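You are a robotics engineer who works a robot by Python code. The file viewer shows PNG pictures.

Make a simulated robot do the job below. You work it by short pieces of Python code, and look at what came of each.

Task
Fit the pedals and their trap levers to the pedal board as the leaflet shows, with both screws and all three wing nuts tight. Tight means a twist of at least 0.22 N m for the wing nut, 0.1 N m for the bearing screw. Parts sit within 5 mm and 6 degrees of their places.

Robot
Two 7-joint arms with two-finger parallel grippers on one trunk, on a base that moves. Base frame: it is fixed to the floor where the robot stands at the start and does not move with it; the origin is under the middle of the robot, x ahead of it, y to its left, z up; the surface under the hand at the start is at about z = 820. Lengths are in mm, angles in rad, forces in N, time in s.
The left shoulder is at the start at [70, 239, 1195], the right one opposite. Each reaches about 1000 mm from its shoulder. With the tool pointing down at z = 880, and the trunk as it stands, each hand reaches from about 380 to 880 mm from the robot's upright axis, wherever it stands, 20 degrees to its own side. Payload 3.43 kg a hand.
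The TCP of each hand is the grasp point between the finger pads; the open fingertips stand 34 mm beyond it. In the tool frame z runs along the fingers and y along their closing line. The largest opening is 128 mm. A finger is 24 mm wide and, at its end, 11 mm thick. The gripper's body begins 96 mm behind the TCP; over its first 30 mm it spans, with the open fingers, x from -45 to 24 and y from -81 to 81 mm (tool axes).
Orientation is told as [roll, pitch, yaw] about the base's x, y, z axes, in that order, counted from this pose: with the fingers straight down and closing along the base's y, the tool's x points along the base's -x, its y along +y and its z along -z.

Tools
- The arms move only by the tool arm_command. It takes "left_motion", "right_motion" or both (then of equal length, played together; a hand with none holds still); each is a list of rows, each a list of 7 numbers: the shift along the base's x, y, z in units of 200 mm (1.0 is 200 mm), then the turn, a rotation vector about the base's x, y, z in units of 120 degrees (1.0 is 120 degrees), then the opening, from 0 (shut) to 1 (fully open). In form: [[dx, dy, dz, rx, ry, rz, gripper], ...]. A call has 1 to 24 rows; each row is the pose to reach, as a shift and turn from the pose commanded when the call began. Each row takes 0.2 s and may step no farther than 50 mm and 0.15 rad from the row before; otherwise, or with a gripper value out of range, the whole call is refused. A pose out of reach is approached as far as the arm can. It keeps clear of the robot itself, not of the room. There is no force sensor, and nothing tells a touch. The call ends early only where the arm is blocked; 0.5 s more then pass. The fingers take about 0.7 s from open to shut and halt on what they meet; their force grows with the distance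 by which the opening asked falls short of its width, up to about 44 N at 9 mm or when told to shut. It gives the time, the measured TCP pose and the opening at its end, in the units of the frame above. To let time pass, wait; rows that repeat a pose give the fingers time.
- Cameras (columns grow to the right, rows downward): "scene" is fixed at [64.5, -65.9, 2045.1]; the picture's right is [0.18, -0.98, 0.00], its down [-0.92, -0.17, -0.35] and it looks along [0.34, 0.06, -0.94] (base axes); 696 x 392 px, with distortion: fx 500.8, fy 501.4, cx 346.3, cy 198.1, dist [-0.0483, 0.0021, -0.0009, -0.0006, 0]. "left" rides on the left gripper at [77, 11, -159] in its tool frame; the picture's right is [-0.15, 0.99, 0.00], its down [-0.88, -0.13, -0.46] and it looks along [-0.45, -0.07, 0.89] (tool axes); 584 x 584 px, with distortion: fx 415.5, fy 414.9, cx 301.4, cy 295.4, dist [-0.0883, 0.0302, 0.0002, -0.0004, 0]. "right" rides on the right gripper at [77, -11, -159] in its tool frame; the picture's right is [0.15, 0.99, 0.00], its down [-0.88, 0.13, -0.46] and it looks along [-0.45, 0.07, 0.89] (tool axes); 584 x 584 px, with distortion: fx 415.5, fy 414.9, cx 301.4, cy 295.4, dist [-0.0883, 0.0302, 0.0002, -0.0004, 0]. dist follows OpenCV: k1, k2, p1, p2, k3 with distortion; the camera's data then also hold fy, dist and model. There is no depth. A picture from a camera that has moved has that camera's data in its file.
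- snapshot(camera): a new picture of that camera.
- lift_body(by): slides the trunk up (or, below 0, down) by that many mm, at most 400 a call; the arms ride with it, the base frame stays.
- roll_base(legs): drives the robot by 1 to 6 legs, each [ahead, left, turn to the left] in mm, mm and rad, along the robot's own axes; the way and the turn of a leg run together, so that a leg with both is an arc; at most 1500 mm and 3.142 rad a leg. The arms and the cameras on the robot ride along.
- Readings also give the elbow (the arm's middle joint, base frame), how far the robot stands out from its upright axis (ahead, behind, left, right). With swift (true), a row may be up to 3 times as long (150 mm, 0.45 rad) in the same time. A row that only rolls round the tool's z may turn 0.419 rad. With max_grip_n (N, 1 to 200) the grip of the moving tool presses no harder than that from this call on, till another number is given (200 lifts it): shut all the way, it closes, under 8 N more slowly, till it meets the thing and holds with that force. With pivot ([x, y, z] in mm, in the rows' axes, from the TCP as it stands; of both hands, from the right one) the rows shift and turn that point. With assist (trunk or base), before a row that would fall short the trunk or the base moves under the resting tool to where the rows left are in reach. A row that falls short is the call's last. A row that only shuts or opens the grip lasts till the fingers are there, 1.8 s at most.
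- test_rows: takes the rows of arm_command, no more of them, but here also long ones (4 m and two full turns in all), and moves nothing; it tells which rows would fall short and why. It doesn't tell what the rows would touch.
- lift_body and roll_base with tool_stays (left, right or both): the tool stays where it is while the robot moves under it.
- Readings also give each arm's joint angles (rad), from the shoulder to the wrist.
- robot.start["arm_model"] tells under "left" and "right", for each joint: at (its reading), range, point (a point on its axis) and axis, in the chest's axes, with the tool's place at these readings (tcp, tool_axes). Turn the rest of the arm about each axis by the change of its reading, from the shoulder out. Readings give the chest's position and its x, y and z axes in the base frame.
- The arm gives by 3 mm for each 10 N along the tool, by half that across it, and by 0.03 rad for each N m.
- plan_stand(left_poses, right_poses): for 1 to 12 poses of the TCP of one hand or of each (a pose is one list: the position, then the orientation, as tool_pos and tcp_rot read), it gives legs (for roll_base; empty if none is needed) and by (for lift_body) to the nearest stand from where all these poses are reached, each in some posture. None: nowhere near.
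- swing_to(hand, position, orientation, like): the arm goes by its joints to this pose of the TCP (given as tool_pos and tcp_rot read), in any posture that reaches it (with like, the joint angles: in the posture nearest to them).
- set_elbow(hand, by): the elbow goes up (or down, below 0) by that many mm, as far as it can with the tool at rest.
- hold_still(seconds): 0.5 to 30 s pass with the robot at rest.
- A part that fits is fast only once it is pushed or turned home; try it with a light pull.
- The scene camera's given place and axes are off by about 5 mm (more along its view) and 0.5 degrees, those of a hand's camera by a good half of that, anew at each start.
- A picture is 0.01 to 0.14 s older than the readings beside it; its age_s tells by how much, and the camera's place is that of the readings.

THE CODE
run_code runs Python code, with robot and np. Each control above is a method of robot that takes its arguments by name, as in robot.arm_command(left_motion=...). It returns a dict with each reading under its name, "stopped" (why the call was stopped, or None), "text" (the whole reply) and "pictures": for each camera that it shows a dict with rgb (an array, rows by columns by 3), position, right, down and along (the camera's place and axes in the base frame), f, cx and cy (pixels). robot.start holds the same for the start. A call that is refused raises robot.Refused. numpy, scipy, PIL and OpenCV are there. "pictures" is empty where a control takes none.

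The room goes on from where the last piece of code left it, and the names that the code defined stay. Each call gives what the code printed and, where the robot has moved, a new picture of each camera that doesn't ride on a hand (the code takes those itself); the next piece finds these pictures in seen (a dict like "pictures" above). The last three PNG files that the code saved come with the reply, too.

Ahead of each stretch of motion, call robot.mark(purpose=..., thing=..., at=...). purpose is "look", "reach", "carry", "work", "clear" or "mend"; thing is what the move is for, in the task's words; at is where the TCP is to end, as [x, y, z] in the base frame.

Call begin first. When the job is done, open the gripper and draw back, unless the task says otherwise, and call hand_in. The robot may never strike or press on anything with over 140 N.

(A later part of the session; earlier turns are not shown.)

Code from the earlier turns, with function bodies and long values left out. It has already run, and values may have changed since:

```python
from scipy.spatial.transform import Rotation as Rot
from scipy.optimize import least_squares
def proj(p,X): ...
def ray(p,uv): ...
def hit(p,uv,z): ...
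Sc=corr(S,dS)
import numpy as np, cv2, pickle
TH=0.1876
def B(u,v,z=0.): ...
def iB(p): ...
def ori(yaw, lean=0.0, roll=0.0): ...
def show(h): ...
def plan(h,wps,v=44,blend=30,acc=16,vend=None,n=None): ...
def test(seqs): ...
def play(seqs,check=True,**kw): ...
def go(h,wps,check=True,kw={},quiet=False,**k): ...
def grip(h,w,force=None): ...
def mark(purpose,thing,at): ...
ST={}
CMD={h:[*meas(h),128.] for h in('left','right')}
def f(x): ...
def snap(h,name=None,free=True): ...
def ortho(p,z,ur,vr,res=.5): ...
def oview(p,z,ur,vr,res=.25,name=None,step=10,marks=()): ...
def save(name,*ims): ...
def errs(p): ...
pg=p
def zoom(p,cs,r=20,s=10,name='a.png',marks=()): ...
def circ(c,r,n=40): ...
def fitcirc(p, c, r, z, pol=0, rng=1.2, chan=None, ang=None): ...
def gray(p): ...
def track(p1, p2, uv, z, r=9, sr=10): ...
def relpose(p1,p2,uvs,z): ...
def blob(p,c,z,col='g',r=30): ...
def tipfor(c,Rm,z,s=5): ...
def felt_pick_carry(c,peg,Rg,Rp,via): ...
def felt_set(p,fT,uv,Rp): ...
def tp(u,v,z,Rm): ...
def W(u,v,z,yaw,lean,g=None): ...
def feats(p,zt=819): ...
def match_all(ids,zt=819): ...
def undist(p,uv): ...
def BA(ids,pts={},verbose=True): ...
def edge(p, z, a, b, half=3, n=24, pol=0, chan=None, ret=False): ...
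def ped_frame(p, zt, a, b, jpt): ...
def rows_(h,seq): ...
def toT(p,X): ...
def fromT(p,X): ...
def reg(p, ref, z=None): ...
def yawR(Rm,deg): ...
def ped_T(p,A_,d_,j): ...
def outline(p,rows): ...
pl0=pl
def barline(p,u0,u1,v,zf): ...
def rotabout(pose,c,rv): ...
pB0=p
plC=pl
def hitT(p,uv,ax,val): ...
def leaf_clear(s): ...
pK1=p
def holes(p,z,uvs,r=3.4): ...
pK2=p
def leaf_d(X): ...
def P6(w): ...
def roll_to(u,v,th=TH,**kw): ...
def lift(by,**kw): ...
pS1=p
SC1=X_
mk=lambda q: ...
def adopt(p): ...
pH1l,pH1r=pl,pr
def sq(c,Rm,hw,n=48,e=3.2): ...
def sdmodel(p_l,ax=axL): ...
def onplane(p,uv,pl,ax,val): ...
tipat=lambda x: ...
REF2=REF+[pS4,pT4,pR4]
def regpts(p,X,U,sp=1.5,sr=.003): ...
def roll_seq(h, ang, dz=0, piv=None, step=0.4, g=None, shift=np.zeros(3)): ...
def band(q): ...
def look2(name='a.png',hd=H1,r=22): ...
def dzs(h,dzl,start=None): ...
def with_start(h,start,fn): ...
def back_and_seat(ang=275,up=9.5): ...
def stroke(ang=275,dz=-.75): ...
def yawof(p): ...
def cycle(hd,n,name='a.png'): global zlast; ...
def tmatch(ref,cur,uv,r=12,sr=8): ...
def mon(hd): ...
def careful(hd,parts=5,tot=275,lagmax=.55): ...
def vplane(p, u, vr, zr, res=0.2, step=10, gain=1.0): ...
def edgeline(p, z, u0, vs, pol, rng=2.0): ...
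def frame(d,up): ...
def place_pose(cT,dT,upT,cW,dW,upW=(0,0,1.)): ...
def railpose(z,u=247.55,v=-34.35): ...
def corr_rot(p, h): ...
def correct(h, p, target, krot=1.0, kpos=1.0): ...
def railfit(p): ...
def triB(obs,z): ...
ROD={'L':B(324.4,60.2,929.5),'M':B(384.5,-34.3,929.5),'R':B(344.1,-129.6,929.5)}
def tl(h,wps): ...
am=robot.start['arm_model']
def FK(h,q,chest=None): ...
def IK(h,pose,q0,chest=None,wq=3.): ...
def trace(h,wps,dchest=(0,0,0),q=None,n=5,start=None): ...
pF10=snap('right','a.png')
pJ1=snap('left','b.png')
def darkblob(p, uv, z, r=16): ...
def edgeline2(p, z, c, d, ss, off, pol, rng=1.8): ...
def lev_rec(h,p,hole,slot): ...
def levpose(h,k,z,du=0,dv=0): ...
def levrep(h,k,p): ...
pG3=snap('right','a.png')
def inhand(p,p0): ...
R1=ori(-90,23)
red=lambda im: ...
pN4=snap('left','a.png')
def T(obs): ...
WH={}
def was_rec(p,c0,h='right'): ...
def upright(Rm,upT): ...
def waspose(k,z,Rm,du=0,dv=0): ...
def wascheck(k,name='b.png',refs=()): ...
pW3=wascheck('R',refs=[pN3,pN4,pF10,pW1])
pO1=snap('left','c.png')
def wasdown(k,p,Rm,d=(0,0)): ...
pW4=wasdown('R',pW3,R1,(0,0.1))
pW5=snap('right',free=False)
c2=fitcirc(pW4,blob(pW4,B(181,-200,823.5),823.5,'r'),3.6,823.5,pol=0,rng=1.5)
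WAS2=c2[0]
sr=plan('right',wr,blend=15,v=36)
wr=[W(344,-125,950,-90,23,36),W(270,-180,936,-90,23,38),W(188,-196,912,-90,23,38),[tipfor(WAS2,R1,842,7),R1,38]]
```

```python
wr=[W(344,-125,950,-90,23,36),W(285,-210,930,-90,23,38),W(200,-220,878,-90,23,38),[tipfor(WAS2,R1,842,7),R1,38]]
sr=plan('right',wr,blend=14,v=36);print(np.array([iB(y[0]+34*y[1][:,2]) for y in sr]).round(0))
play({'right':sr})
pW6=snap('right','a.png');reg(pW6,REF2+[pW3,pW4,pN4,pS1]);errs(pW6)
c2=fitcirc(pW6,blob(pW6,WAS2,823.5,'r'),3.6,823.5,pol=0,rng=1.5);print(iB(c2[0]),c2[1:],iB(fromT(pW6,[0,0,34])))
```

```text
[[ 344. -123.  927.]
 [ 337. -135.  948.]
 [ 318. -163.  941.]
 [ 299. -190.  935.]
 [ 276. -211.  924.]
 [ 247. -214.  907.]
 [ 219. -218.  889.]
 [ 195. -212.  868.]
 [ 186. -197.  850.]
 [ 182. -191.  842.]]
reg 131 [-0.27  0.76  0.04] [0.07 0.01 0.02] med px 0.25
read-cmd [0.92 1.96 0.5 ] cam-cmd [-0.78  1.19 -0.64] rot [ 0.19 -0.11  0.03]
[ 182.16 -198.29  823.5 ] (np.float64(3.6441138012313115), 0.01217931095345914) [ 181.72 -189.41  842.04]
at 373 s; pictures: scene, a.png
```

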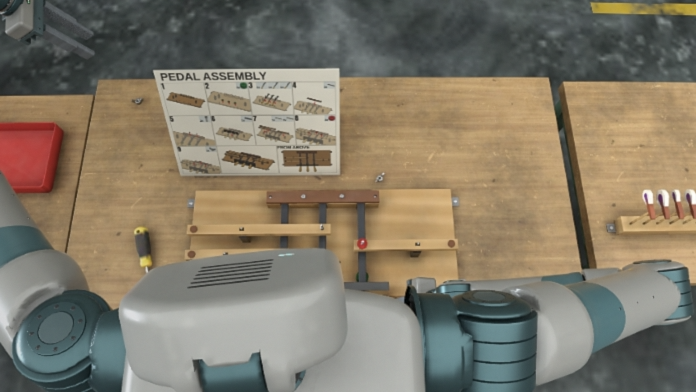

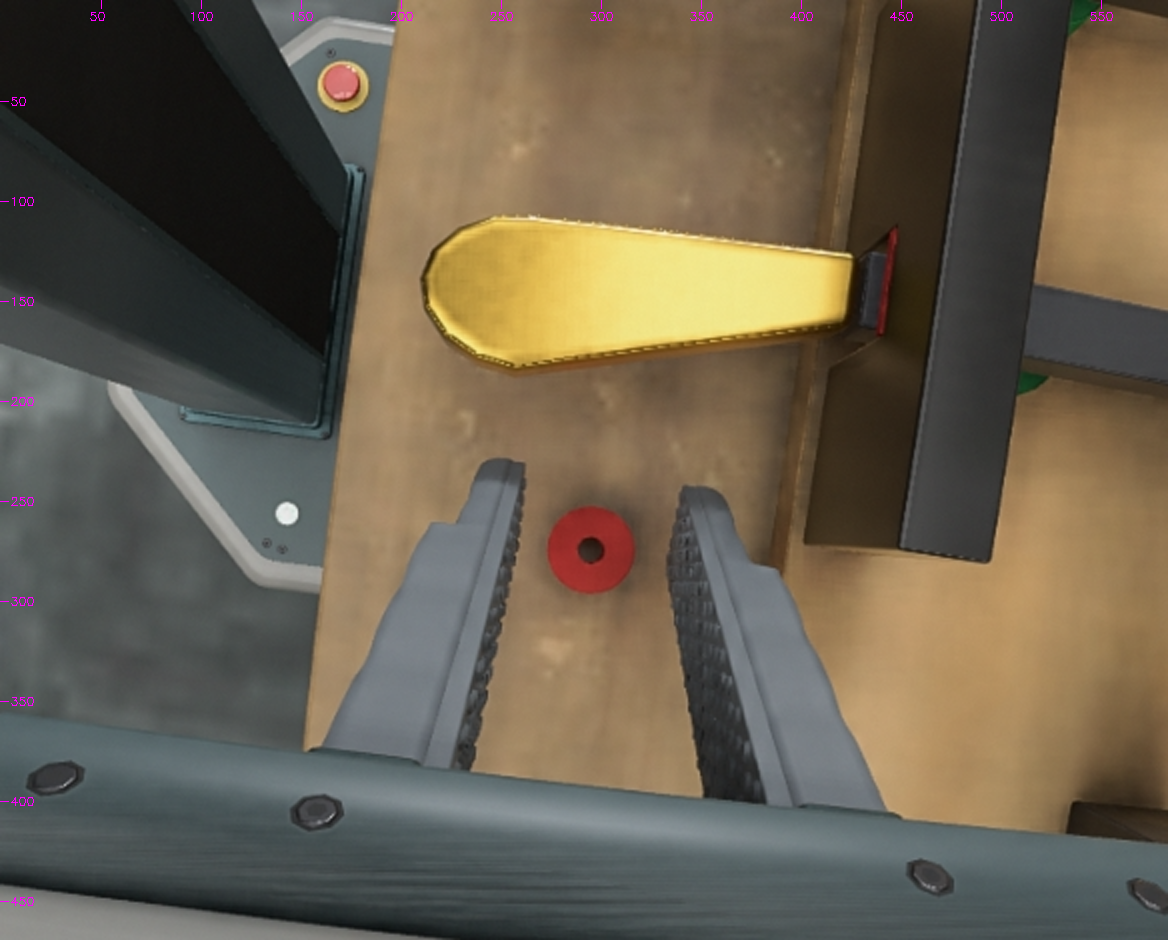

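```python
adopt(pW6);WAS2=c2[0]
go('right',[[tipfor(WAS2,R1,821.2,6.5),R1,35]],v=20)
grip('right',19)
pW7=snap('right',free=False);reg(pW7,REF2+[pW6]);errs(pW7);print(iB(fromT(pW7,[0,0,34])));was_rec(pW7,WAS2)
save('c.png',vplane(pW6,237.3,(-200,-60),(825,905),res=.2,gain=1.8))
adopt(pW7)
wr=[W(186,-200,862,-90,23),W(205,-222,885,-90,23),W(285,-208,935,-90,23),W(330,-110,966,-90,23),waspose('M',958,R1),waspose('M',935,R1)]
sr=plan('right',wr,blend=14,v=38);print(np.array([iB(y[0]+34*y[1][:,2]) for y in sr]).round(0))
if 22<ST['right_grip_width']<24.5:
    mark('carry','red washer',waspose('M',904,R1)[0])
    play({'right':sr})
    pW8=wascheck('M',refs=[pW3,pW4,pG3,pF10])
```

```text
right tcp [ 217.2 -168.1  856. ] tipB [ 181.97 -192.26  824.75] err [-0.01 -0.59  3.5 ] [0.19 0.09 0.15] w 34.9 q [ 0.41  1.05 -1.75  2.29 -2.87  0.81 -0.01] elb [278.9, -564.7, 1221.2] t 374.1
right tcp [ 216.7 -168.5  856. ] tipB [ 181.41 -192.56  824.75] err [-0.51 -0.99  3.5 ] [0.19 0.09 0.15] w 22.6 q [ 0.41  1.05 -1.75  2.29 -2.87  0.81 -0.01] elb [280.5, -562.9, 1219.0] t 374.7
reg 97 [ 0.4  -0.8   0.27] [-0.01 -0.01  0.05] med px 0.23
read-cmd [-0.68 -0.88  3.5 ] cam-cmd [-2.04 -0.2   2.11] rot [0.21 0.05 0.22]
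[ 181.12 -193.02  824.33]
washer [ 181.57 -197.8   823.5 ] [3.64 0.04]
[-7.68  0.44 39.77] [297.88 267.5 ]
[[ 183. -196.  839.]
 [ 190. -204.  865.]
 [ 210. -220.  888.]
 [ 239. -216.  906.]
 [ 268. -211.  925.]
 [ 292. -193.  940.]
 [ 306. -163.  949.]
 [ 320. -132.  959.]
 [ 335. -102.  966.]
 [ 355.  -73.  966.]
 [ 374.  -44.  966.]
 [ 384.  -30.  954.]
 [ 384.  -30.  943.]]
reg 112 [ 0.64 -0.22 -0.91] [0.   0.04 0.11] med px 0.24
read-cmd [ 1.45  1.48 -4.18] cam-cmd [ 0.67  0.73 -5.04] rot [ 0.25 -0.21 -0.25]
hole-rod [1.53 0.68 1.55]
at 378 s; pictures: scene, c.png, a.png, b.png
```

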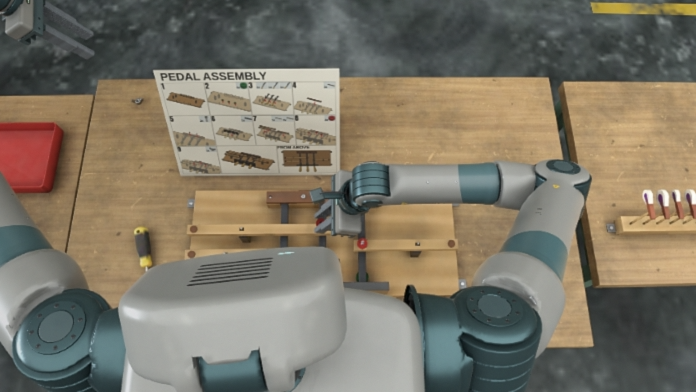

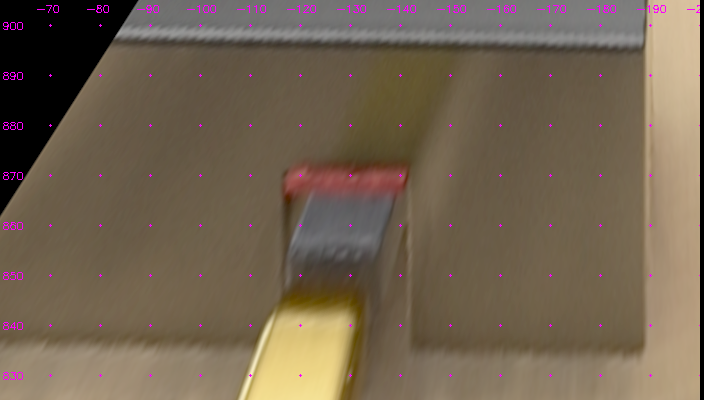

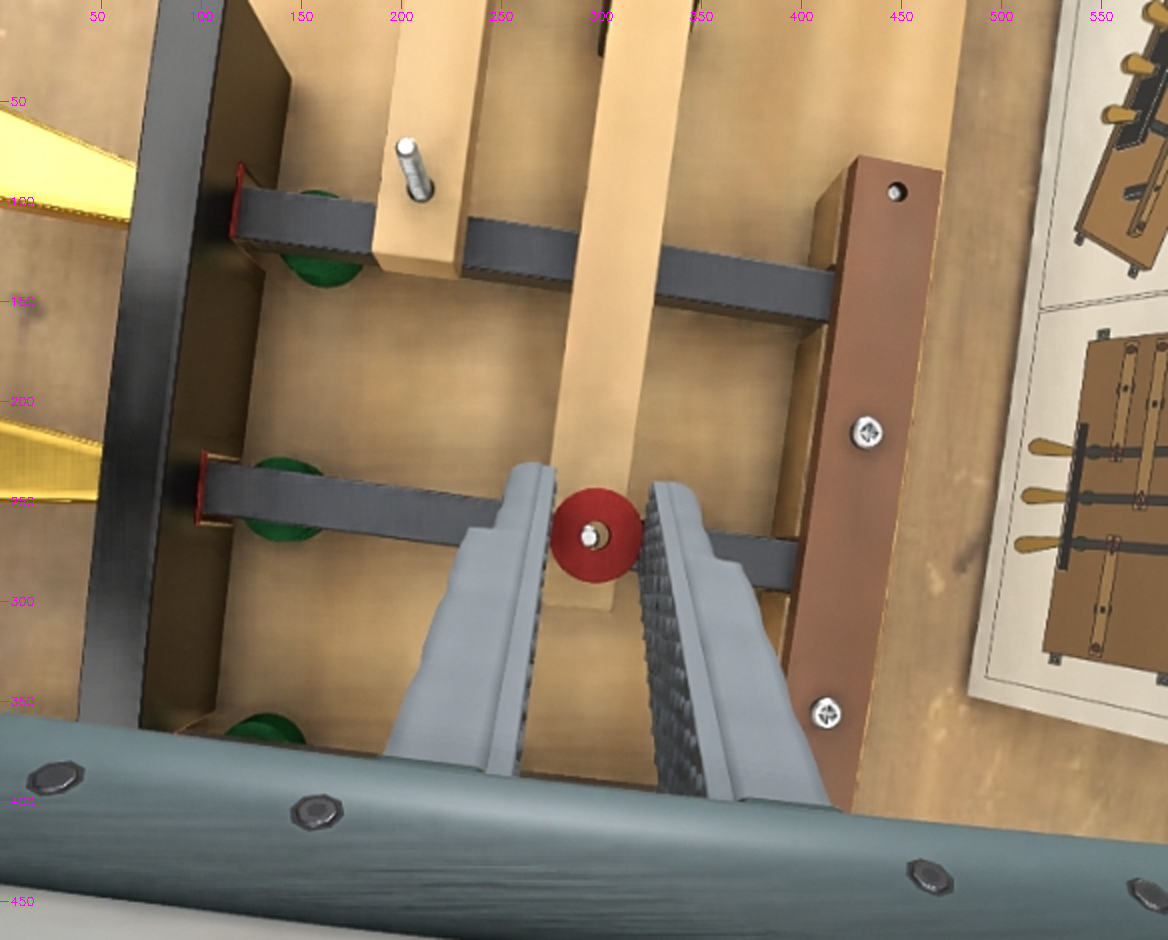

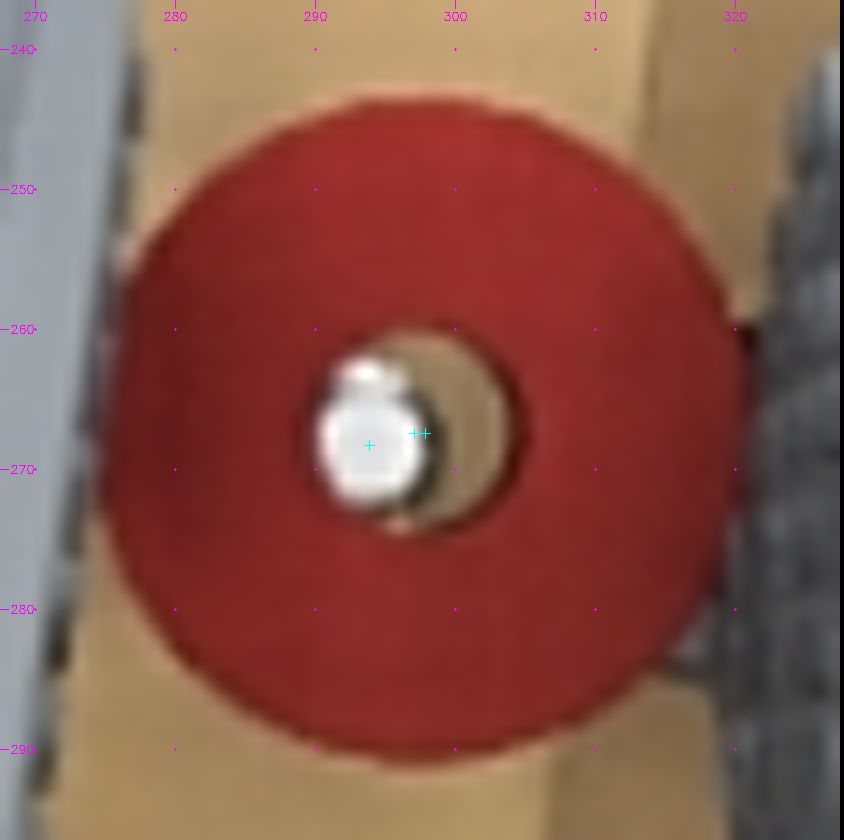

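```python
pW9=wasdown('M',pW8,R1,(0,0.1))
```

```text
reg 99 [ 1.48 -0.14  0.09] [ 0.01 -0.    0.05] med px 0.19
read-cmd [0.32 0.99 0.31] cam-cmd [-0.38  0.13 -0.29] rot [ 0.18 -0.19 -0.24]
hole-rod [ 0.99  0.67 -5.96]
at 379 s; pictures: scene, a.png, b.png
```

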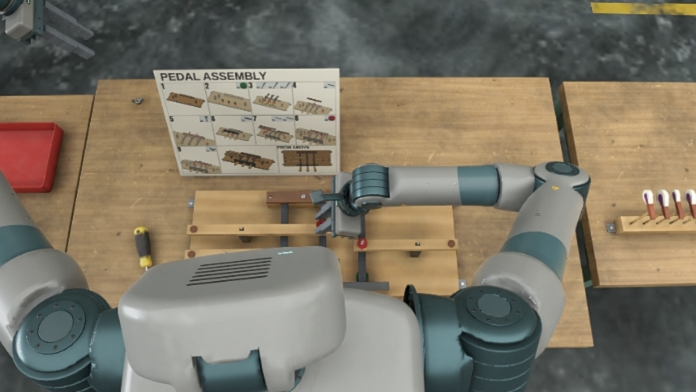

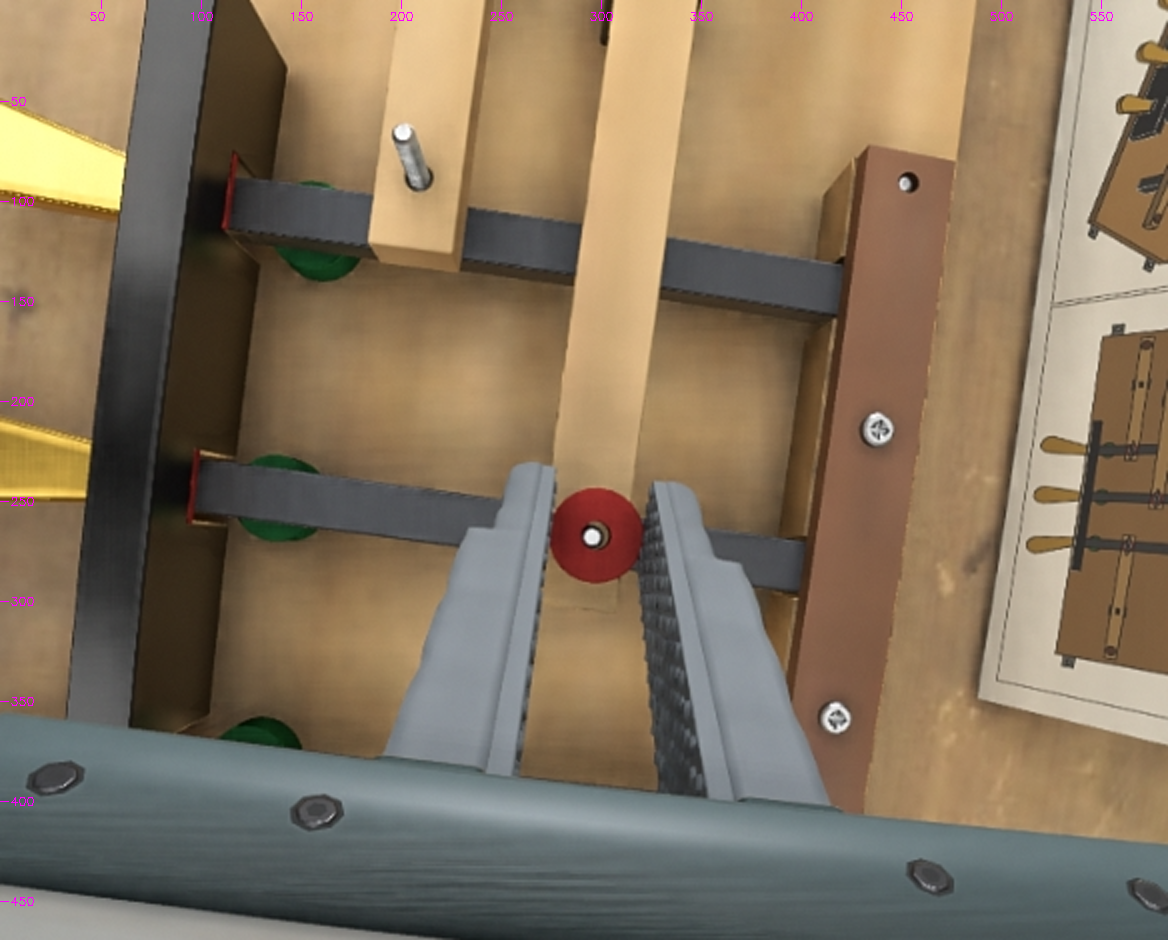

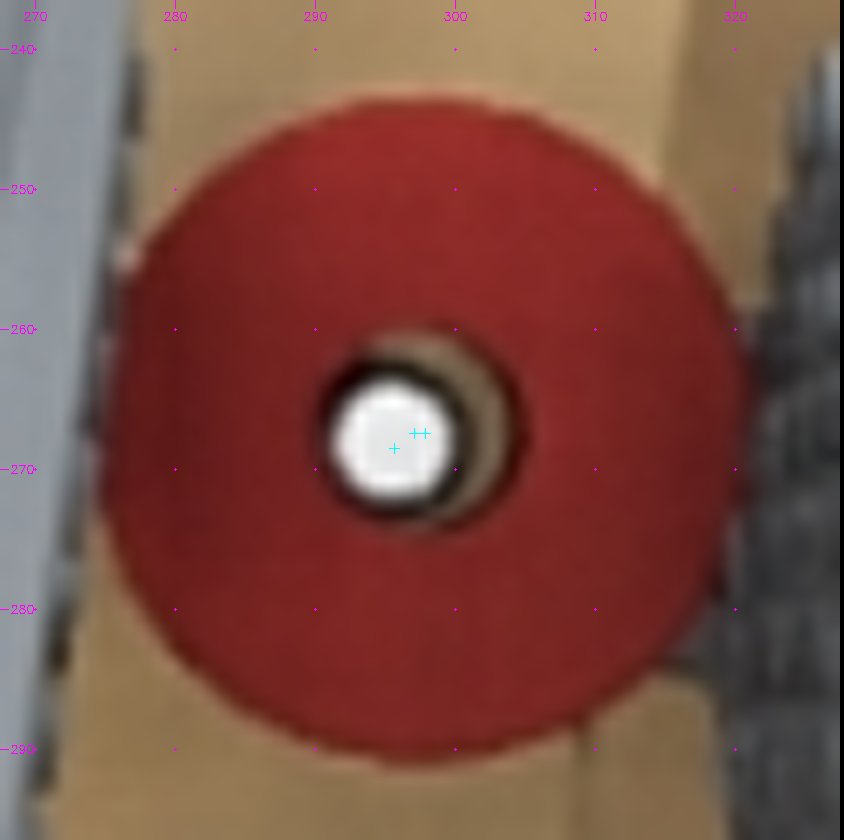

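```python
play({'right':dzs('right',[-5,-12,-18,-20],start=[CMD['right'][0]+B(-.8,-.3,0),CMD['right'][1],CMD['right'][2]])})
pW10=snap('right',free=False);reg(pW10,REF2+[pW8,pW9]);errs(pW10);print('hole-rod',iB(fromT(pW10,WH['c'])-ROD['M']))
save('a.png',cv2.resize(pO1['rgb'][0:200,270:510],None,fx=4,fy=4,interpolation=cv2.INTER_CUBIC),cv2.resize(pg['rgb'][0:200,0:240+0],None,fx=4,fy=4,interpolation=cv2.INTER_CUBIC))
save('b.png',cv2.resize(pK1['rgb'][:420],None,fx=1.6,fy=1.6,interpolation=cv2.INTER_CUBIC),cv2.resize(pK2['rgb'][:420],None,fx=1.6,fy=1.6,interpolation=cv2.INTER_CUBIC))
save('c.png',oview(pO1,819,(540,860),(100,400),res=.4,step=20),oview(pg,819,(540,860),(-150,100),res=.4,step=20))
```

```text
reg 77 [ 0.38 -0.11  0.29] [-0.01 -0.02  0.02] med px 0.18
read-cmd [ 1.16 -0.62  0.4 ] cam-cmd [-0.64 -0.25  0.52] rot [ 0.27 -0.23 -0.21]
hole-rod [ -0.63   0.04 -25.29]
at 380 s; pictures: scene, a.png, b.png, c.png
```

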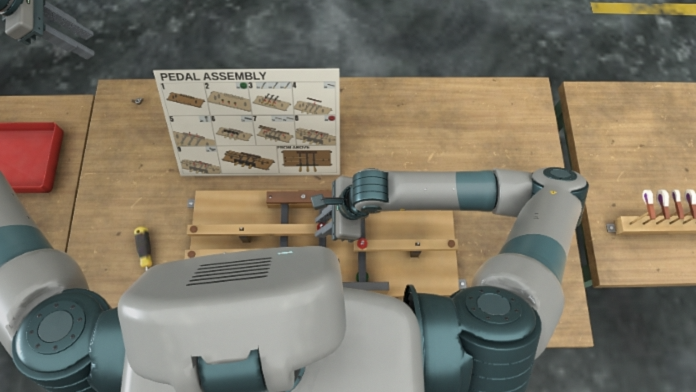

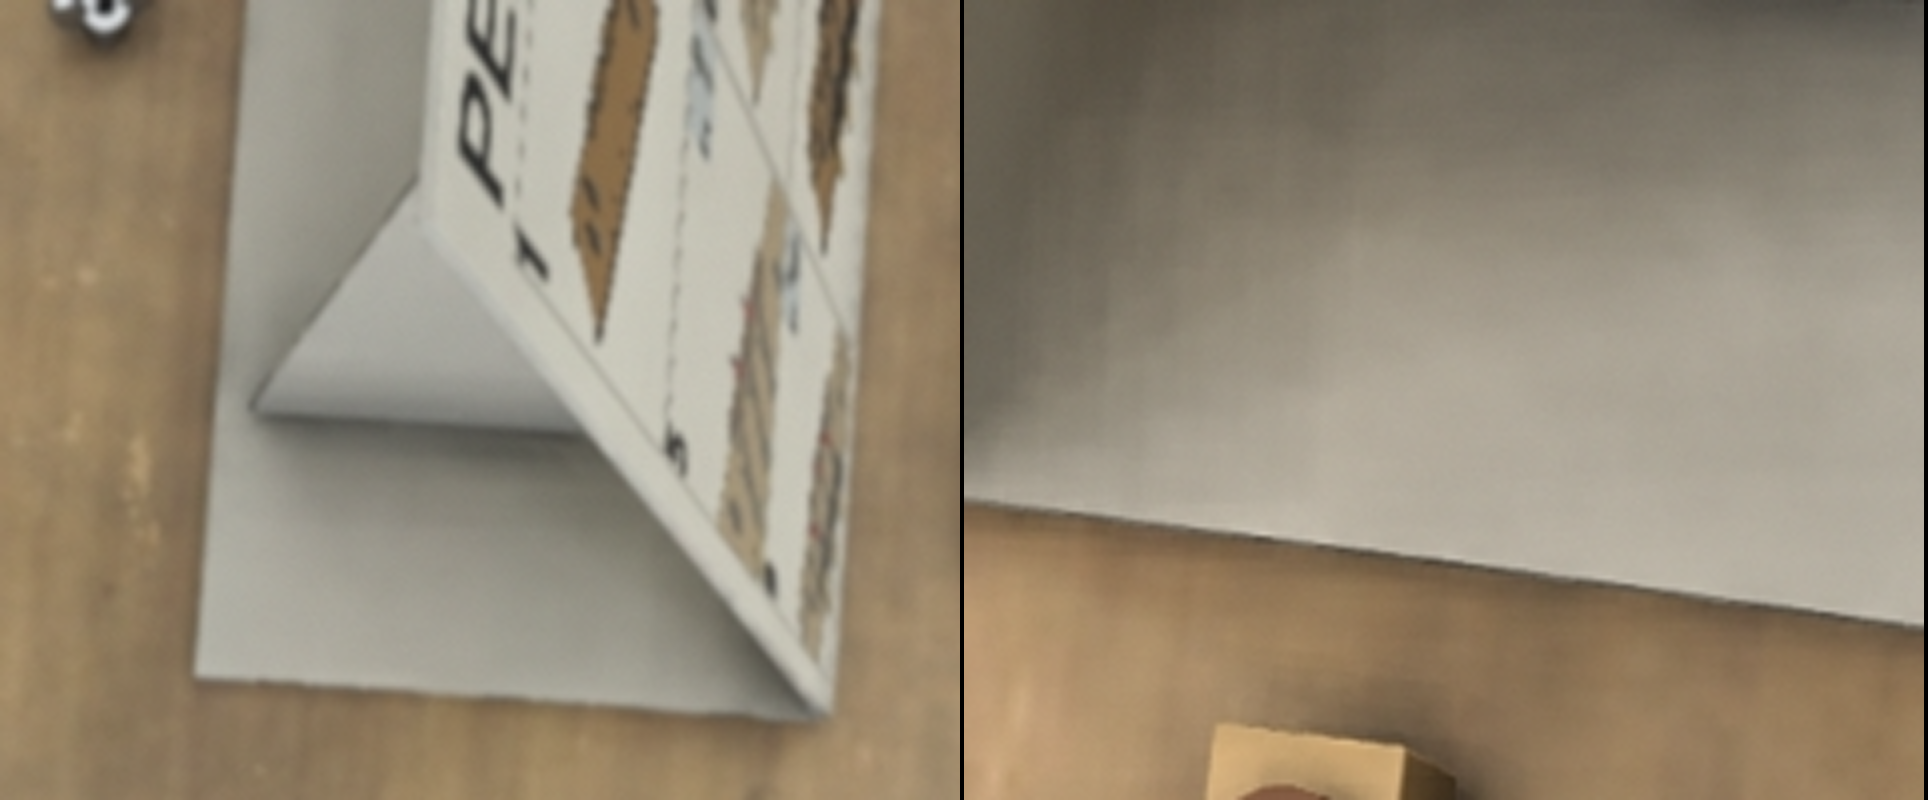

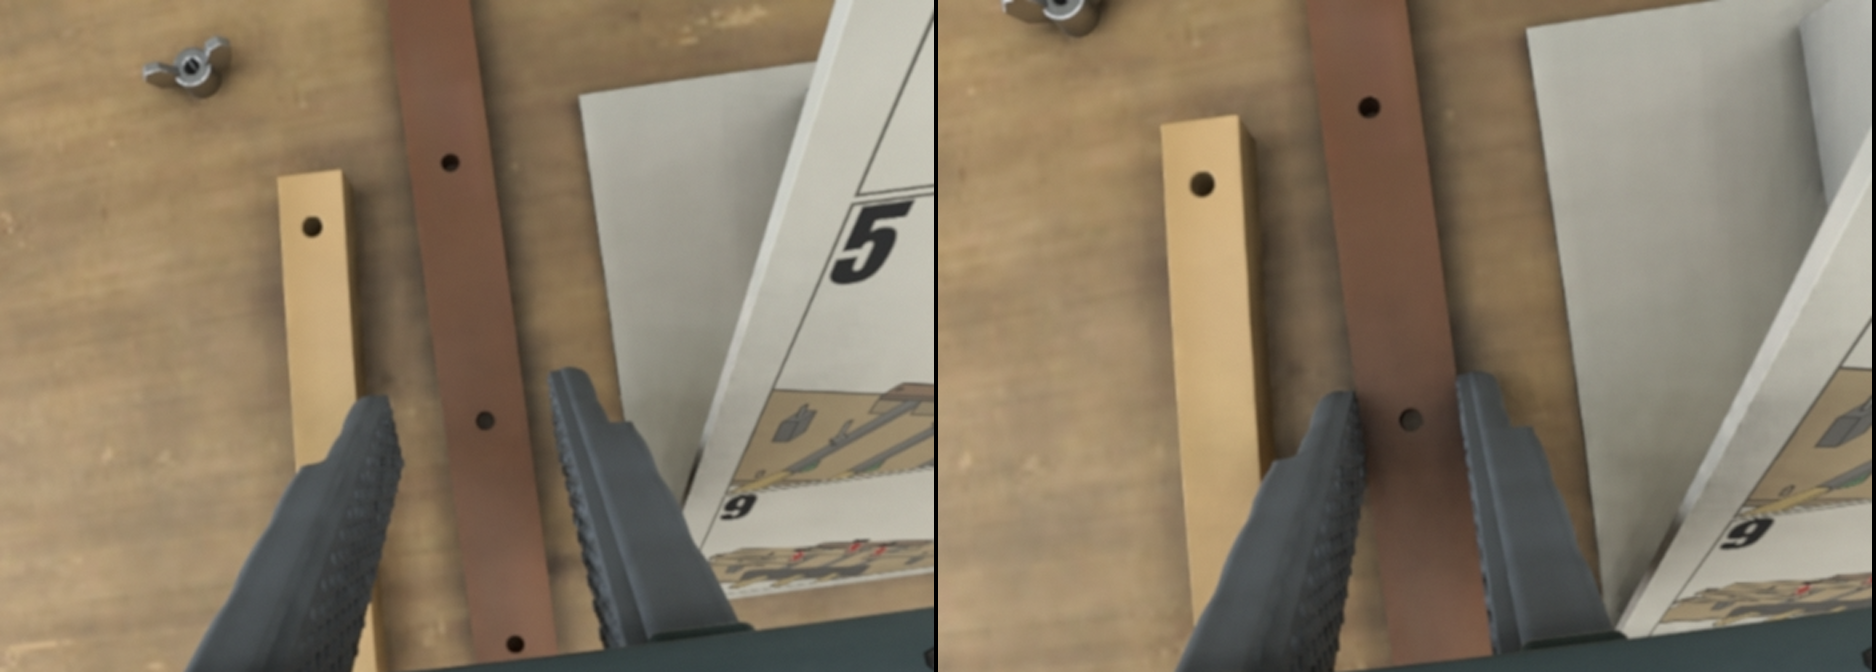

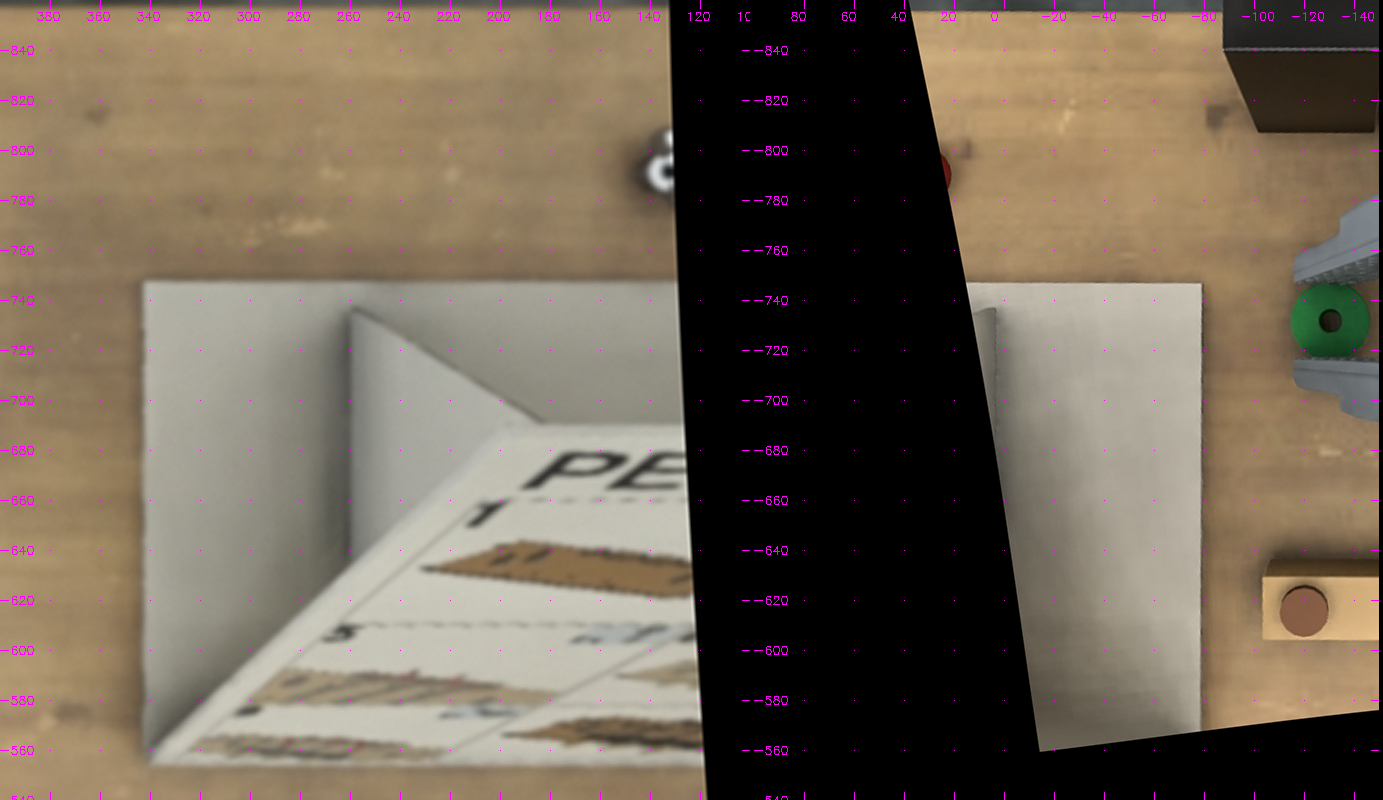

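```python
def hitv(p,uv,v):
    o=iB(p['position']);d=iB(ray(p,uv)[0]);return o+d*(v-o[1])/d[1]
print('rib edge',hitv(pO1,(270+418/4-.4,178/4-.4),258.5),hitv(pO1,(270+252/4-.4,408/4-.4),258.5))
print('top corner back',hitv(pO1,(270+417/4-.4,215/4-.4),342.5),'front',hitv(pO1,(270+440/4-.4,240/4-.4),342.5),'foot',hitv(pO1,(270+828/4-.4,712/4-.4),342.5))
sc0=seen['scene'] if 'scene' in seen else None
print(iB(pO1['position']))
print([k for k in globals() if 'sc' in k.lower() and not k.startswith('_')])
for q,n in((pK1,'pK1'),(pB0,'pB0'),(plC,'plC'),(pl0,'pl0'),(pH1r,'pH1r')):
    print(n,proj(q,[B(717,342.5,1070),B(717,-80,1070)]).round(0).tolist())
```

```text
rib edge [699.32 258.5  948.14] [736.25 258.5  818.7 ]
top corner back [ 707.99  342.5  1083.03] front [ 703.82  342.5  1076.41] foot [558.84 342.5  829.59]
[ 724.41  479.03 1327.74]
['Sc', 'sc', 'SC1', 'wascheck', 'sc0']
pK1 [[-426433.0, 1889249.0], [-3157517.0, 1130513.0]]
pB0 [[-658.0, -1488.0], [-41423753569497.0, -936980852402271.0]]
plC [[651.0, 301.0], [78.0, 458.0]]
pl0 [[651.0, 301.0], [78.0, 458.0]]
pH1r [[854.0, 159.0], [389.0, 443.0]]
at 380 s; pictures: none, as the robot has not moved
```

```python
print(type(Sc),type(SC1),Sc.keys() if isinstance(Sc,dict) else '')
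s_=robot.snapshot(camera='scene')['pictures']['scene']
S=dict(Sc) if isinstance(Sc,dict) else s_;S['rgb']=s_['rgb']
print(S['position'],s_['position'])
mk_=lambda q:[proj(q,B(u,v,z))[0] for u,z in((717,1070),(706,1080)) for v in(342.5,-79)]
a=zoom(S,[(154,70),(339,69)],r=16,s=14,name=None,marks=mk_(S))
b=zoom(plC,[(80,452)],r=28,s=8,name=None,marks=mk_(plC))+zoom(pH1r,[(385,430)],r=28,s=8,name=None,marks=mk_(pH1r))
save('a.png',*a,*b)
print([iB(hit(S,uv,z)) for uv,z in(((554-554+180.5,174.8),820),((339.7,174.5),820))])
save('b.png',cv2.resize(plC['rgb'][:440],None,fx=1.6,fy=1.6),cv2.resize(pH1l['rgb'][:440],None,fx=1.6,fy=1.6))
```

```text
<class 'dict'> <class 'numpy.ndarray'> dict_keys(['position', 'right', 'down', 'along', 'f', 'cx', 'cy', 'fy', 'dist', 'model', 'age_s', 'rgb'])
[  63.41  -77.67 2047.47] [  64.5  -65.9 2045.1]
[array([557.8 , 341.84, 820.  ]), array([556.13, -81.23, 820.  ])]
at 380 s; pictures: a.png, b.png
```

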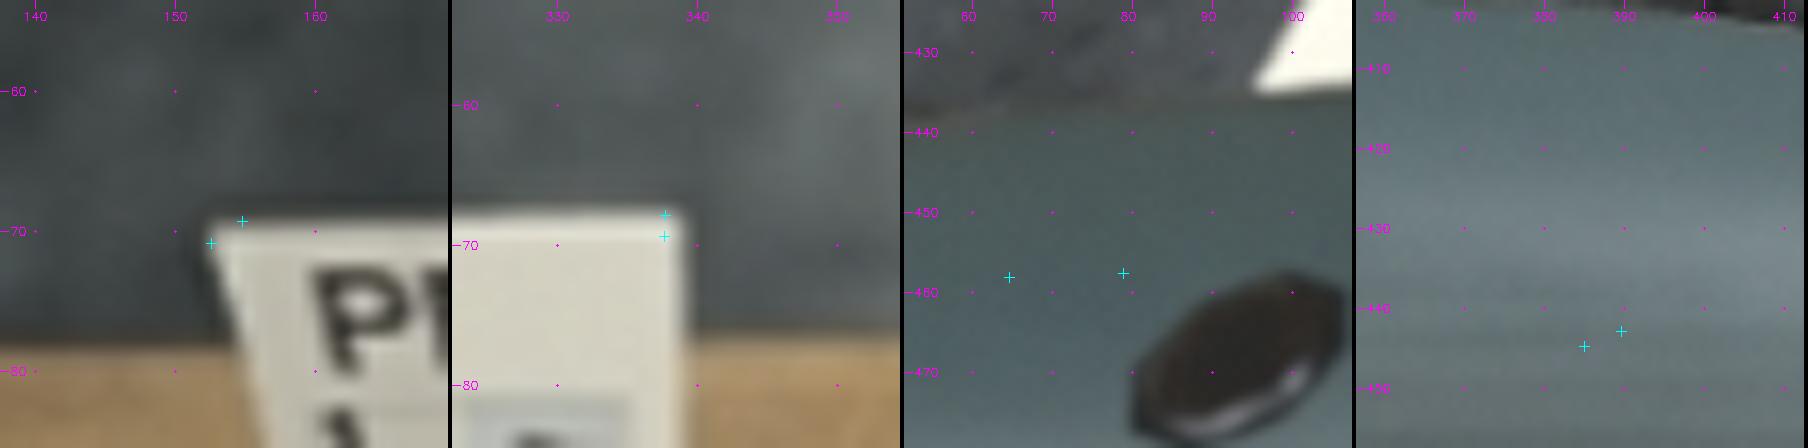

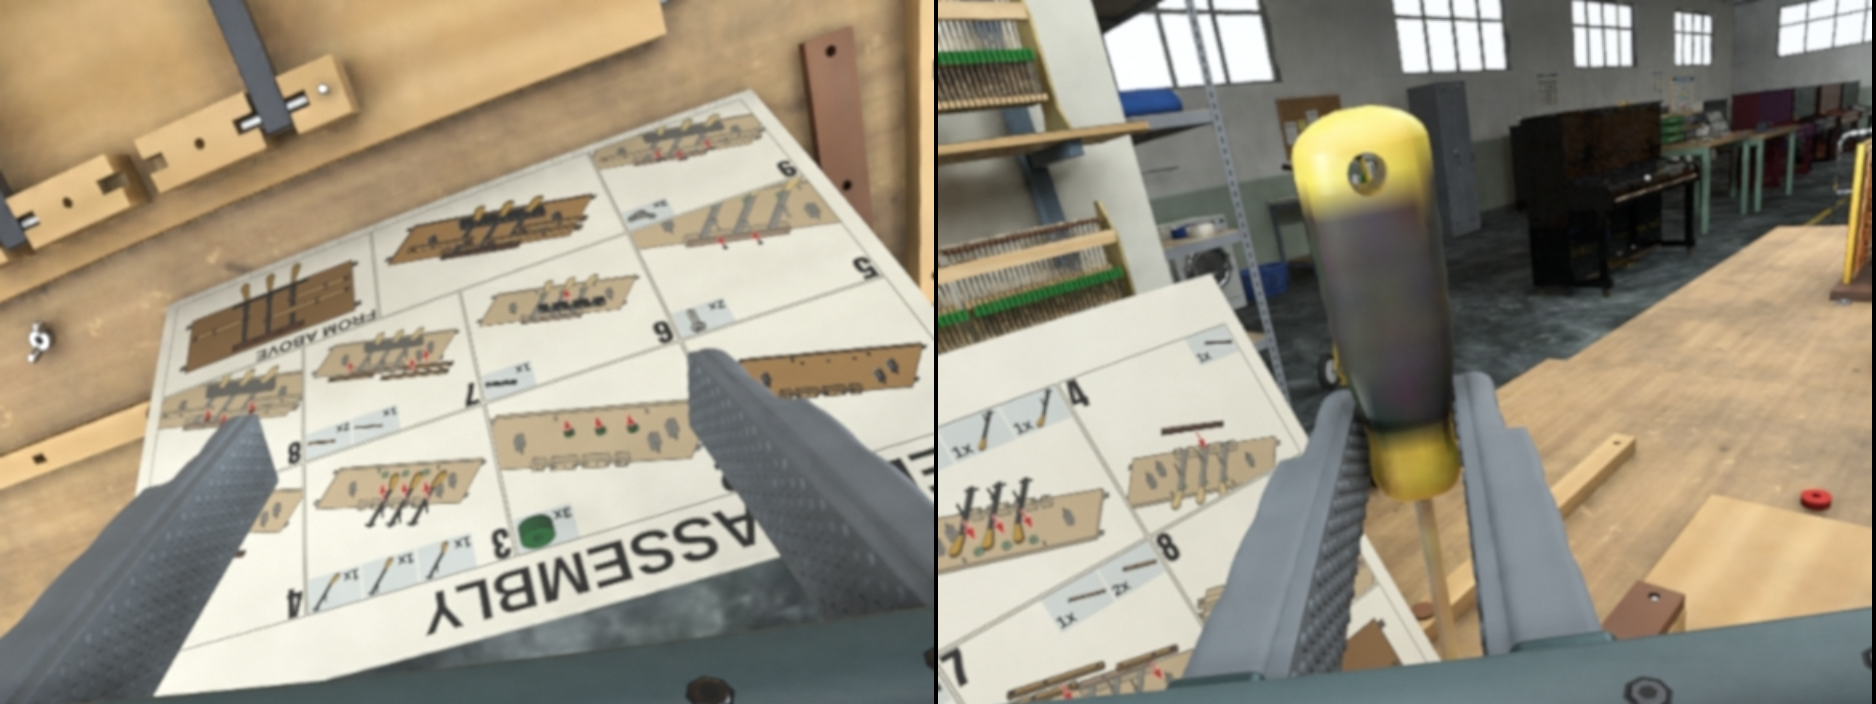

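```python
T([(pH1l,((1211-938)/1.6-.2,273/1.6-.2)),(S,(338.6,68.2))])
T([(pO1,(270+428/4-.4,226/4-.4)),(S,(152.7,69.8))])
o=iB(plC['position'])
for uv in((330/1.6,680/1.6),(755/1.6,568/1.6)):
    d=iB(ray(plC,uv)[0]);print([ (o+d*(z-o[2])/d[2]).round(1) for z in(1070,1080,1085)])
```

```text
[ 706.54  -81.19 1083.85] [0.14, 0.14]
[ 706.9   342.54 1081.56] [0.99, 0.99]
[array([ 716.6,   32.7, 1070. ]), array([ 708.5,   38.9, 1080. ]), array([ 704.4,   41.9, 1085. ])]
[array([ 718.6,  224.6, 1070. ]), array([ 710.3,  222.2, 1080. ]), array([ 706.2,  221. , 1085. ])]
at 380 s; pictures: none, as the robot has not moved
```

```python
def FK2(h,q,ch,C):
    keep=ST['chest axes'];ST['chest axes']=C.T
    try: return FK(h,q,ch)
    finally: ST['chest axes']=keep
def sheet_d(X):
    X=iB(np.atleast_2d(X));a=np.array([556,820.]);b=np.array([707,1083.])
    t=np.clip((X[:,[0,2]]-a)@(b-a)/((b-a)@(b-a)),0,1);d1=np.linalg.norm(X[:,[0,2]]-a-t[:,None]*(b-a),axis=1);dv=np.maximum(0,np.maximum(X[:,1]-343,-81-X[:,1]))
    return np.hypot(d1,dv)
def fore_d(pts):
    t=np.linspace(0,1,40)[:,None];return min(sheet_d(pts[5]+(pts[4]-pts[5])*t).min(),sheet_d(pts[4]+(pts[3]-pts[4])*t).min())
def best_posture(h,pose,zc,dth=0,du=0,dv=0,q0=None):
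    ch=B(11.7+du,-12.6+dv,zc);C=Rot.from_euler('z',TH+np.radians(dth)).as_matrix();lo,hi=np.array(am[h]['range']).T
    q0=np.array([1.5,.5,-1.9,.8,-1.3,1.2,0.]) if q0 is None else q0
    def f(q):
        p_,R_,pts=FK2(h,q,ch,C);return np.r_[p_-pose[0],300*Rot.from_matrix(R_@pose[1].T).as_rotvec(),.05*(150-fore_d(pts))]
    so=least_squares(f,q0,bounds=(lo+.05,hi-.05));p_,R_,pts=FK2(h,so.x,ch,C)
    return so.x,np.linalg.norm(so.fun[:6]),fore_d(pts),iB(pts[3])
for dth,du,dv in((0,0,0),(0,0,-90),(-15,-18,0),(-25,-28,0)):
    for zc in(1200,1260,1320,1380,1440):
        q,e,d,el=best_posture('left',W(791.6,137,821,180,0),zc,dth,du,dv);print(dth,dv,zc,q.round(2),round(e,1),round(d,1),el.round(0))
print(iB(hit(pW6,(165,300),816)),iB(hit(pW6,(197,20),816)))
```

```text
0 0 1200 [ 1.71  0.09 -2.52  0.82 -0.74  1.06  0.43] 0.2 51.3 [ 505.  245. 1234.]
0 0 1260 [ 1.59  0.06 -2.52  0.71 -0.75  1.03  0.4 ] 0.2 53.1 [ 506.  234. 1244.]
0 0 1320 [ 1.44  0.02 -2.52  0.52 -0.74  1.04  0.33] 0.2 51.9 [ 499.  214. 1242.]
0 0 1380 [ 1.25 -0.07 -2.52  0.18 -0.7   1.1   0.19] 7.1 43.7 [ 473.  178. 1221.]
0 0 1440 [ 1.16 -0.06 -2.4   0.17 -0.83  0.99  0.21] 27.1 42.4 [ 459.  179. 1251.]
0 -90 1200 [ 1.72  0.23 -2.52  0.86 -0.77  1.05  0.33] 0.2 51.0 [ 497.  215. 1238.]
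0 -90 1260 [ 1.6   0.2  -2.52  0.77 -0.77  1.01  0.3 ] 0.2 53.4 [ 501.  204. 1250.]
0 -90 1320 [ 1.47  0.16 -2.52  0.6  -0.74  1.    0.24] 0.2 53.5 [ 498.  185. 1252.]
0 -90 1380 [ 1.25  0.05 -2.52  0.19 -0.66  1.09  0.07] 2.9 45.1 [ 476.  139. 1222.]
0 -90 1440 [ 1.16  0.05 -2.39  0.17 -0.8   1.    0.08] 23.0 43.3 [ 462.  137. 1250.]
-15 0 1200 [ 1.8   0.48 -2.52  1.12 -0.92  0.97  0.59] 0.2 60.1 [ 537.  276. 1264.]
-15 0 1260 [ 1.69  0.45 -2.52  1.04 -0.91  0.91  0.56] 0.2 63.4 [ 543.  264. 1282.]
-15 0 1320 [ 1.57  0.41 -2.52  0.93 -0.88  0.86  0.51] 0.2 65.2 [ 545.  247. 1294.]
-15 0 1380 [ 1.43  0.36 -2.52  0.76 -0.81  0.84  0.43] 0.2 65.1 [ 539.  226. 1298.]
-15 0 1440 [ 1.24  0.26 -2.52  0.44 -0.67  0.9   0.27] 0.2 60.4 [ 517.  191. 1282.]
-25 0 1200 [ 1.86  0.75 -2.52  1.26 -1.06  0.97  0.68] 0.2 62.3 [ 551.  295. 1269.]
-25 0 1260 [ 1.74  0.72 -2.52  1.2  -1.04  0.88  0.65] 0.2 66.7 [ 560.  279. 1292.]
-25 0 1320 [ 1.61  0.68 -2.52  1.1  -1.    0.81  0.6 ] 0.2 69.5 [ 565.  260. 1310.]
-25 0 1380 [ 1.48  0.62 -2.52  0.95 -0.9   0.76  0.52] 0.2 70.7 [ 565.  236. 1322.]
-25 0 1440 [ 1.32  0.54 -2.52  0.74 -0.76  0.74  0.38] 0.2 69.8 [ 556.  208. 1323.]
[ 112.03 -222.1   816.  ] [109.66 -65.42 816.  ]
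at 380 s; pictures: none, as the robot has not moved
```

```python
mark('clear','red washer',W(384,-30,950,-90,23)[0])
play({'right':[[CMD['right'][0]+[0,0,1],CMD['right'][1],35]]})
mark('reach','red washer',W(790,39,828,-90,42)[0])
go('right',[W(384,-30,955,-90,23,36),W(450,-120,960,-90,28,38),W(600,-190,940,-90,38,40)],blend=18)
r=lift(-225,tool_stays='right');print(r['text']);show('left');show('right')
```

```text
right tcp [629.6 -95.6 966.8] tipB [ 600.86 -190.34  940.07] err [ 0.79 -0.27  0.01] [ 0.21 -0.24 -0.03] w 39.7 q [ 0.95  0.83 -1.38  1.53 -1.35  0.9  -1.16] elb [432.3, -471.8, 1264.3] t 383.2
[15.2, -7.8, 1218.2] None
time: 387.1
left_tool_pos: [634.7, 614.0, 938.3]
left_tcp_rot: [-0.002, 0.438, 1.97]
left_grip_width: 41.9
left_joint angles: [1.253, 0.833, -1.016, 0.834, -1.508, 1.583, -1.41]
left_elbow: [275.9, 592.3, 1139.8]
right_tool_pos: [629.8, -96.1, 967.1]
right_tcp_rot: [0.007, 0.66, -1.382]
right_grip_width: 39.7
right_joint angles: [1.264, 0.955, -1.306, 1.803, -1.265, 1.143, -0.846]
right_elbow: [443.8, -507.9, 1144.3]
trunk travel left (down, up): [-697.0, 243.0]
robot x, y, heading: [6.1, -8.5, 0.188]
stands out: [788.0, 299.0, 646.0, 651.0]
chest position: [15.2, -7.8, 1218.2]
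chest axes: [[0.9826, 0.1857, -0.0043], [-0.1857, 0.9826, -0.0004], [0.0042, 0.0012, 1.0]]
left tcp [634.7 614.  938.3] tipB [741.17 470.77 907.51] err [0. 0. 0.] [0. 0. 0.] w 41.9 q [ 1.25  0.83 -1.02  0.83 -1.51  1.58 -1.41] elb [275.9, 592.3, 1139.8] t 387.1
right tcp [629.8 -96.1 967.1] tipB [ 601.04 -191.03  940.24] err [0. 0. 0.] [0. 0. 0.] w 39.7 q [ 1.26  0.95 -1.31  1.8  -1.26  1.14 -0.85] elb [443.8, -507.9, 1144.3] t 387.1
at 387 s; pictures: scene
```

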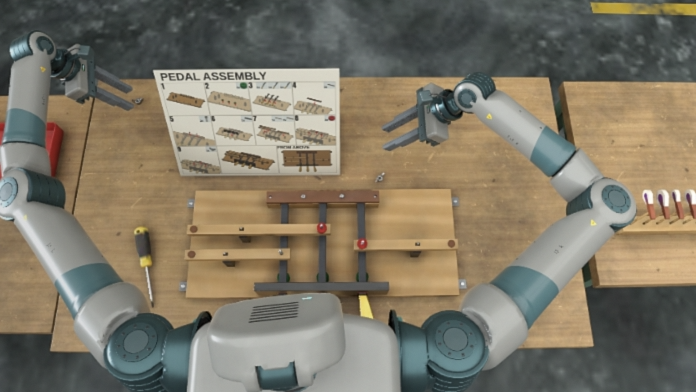

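```python
pO2=snap('left','a.png');reg(pO2,REF2+[pJ1,pK1,pB0,pO1]);errs(pO2)
save('b.png',*[oview(pO2,z,(758,804),(462,508),res=.08,step=5) for z in(826,833)])
def hand_pts(pz,Rm,g):
    pts=[[x,y,z] for x in(-45,-10,24) for y in np.linspace(-81,81,7) for z in(-96,-130)]+[[x,y,z] for x in(-12,12) for y in(-g/2-11,g/2+11) for z in(37,0)]+[[x,y,z] for x in(-12,12) for y in(-g/2-15,g/2+15) for z in(-10,-50)]+[[x,y,z] for x in(55,102) for y in(-35,35) for z in(-140,-190)]+[[45*np.cos(a),45*np.sin(a),z] for a in np.arange(8)*np.pi/4 for z in(-150,-200,-240,-275)]
    return pz+np.array(pts)@Rm.T
def rib_d(X):
    X=iB(X);out=[]
    for v in(5.5,258.5):
        e=(X[:,0]-(737-.2857*(X[:,2]-819)))*.9615;e=np.maximum(e,X[:,2]-1025);out.append(np.hypot(np.maximum(e,0),np.maximum(np.abs(X[:,1]-v)-2,0)))
    front=(X[:,0]-(556+.574*(X[:,2]-820)))<0
    return np.where(front,1e3,np.minimum(*out))
def stand_clear(s): return [int(min(sheet_d(hand_pts(*x)).min(),rib_d(hand_pts(*x)).min())) for x in s]
R3=ori(-90,42)
wr=[W(760,-150,900,-90,42,40),W(792,-70,872,-90,42,40),W(790,25,850,-90,42,40)]
sr=plan('right',wr,v=38,blend=25);print(test({'right':sr}),stand_clear(sr),stand_clear([W(790,40,827,-90,42,40),W(790,46,827,-90,42,40),W(785,40,827,-90,42,40)]))
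trace('right',wr+[W(790,40,827,-90,42,40)])
```

```text
reg 75 [-0.49 -0.15 -1.73] [-0.03 -0.06  0.02] med px 0.4
read-cmd [0. 0. 0.] cam-cmd [-1.66 -0.19 -0.95] rot [-0.    0.01  0.04]
every row is in reach [96, 88, 82, 89, 107, 98, 74, 59, 50, 34, 27, 28] [26, 26, 21]
   [ 760. -150.  900.] q [ 1.27  0.56 -1.28  1.05 -1.17  1.26 -1.23] err 0.0 elb [ 444. -450. 1115.]
   [792. -70. 872.] q [ 1.27  0.35 -1.29  0.82 -1.2   1.23 -1.28] err 0.0 elb [ 476. -367. 1106.]
   [790.  25. 850.] q [ 1.26  0.19 -1.32  0.74 -1.23  1.15 -1.22] err 0.0 elb [ 487. -299. 1095.]
   [790.  40. 827.] q [ 1.24  0.14 -1.32  0.67 -1.23  1.13 -1.27] err 0.0 elb [ 486. -277. 1085.]
at 387 s; pictures: scene, a.png, b.png
```

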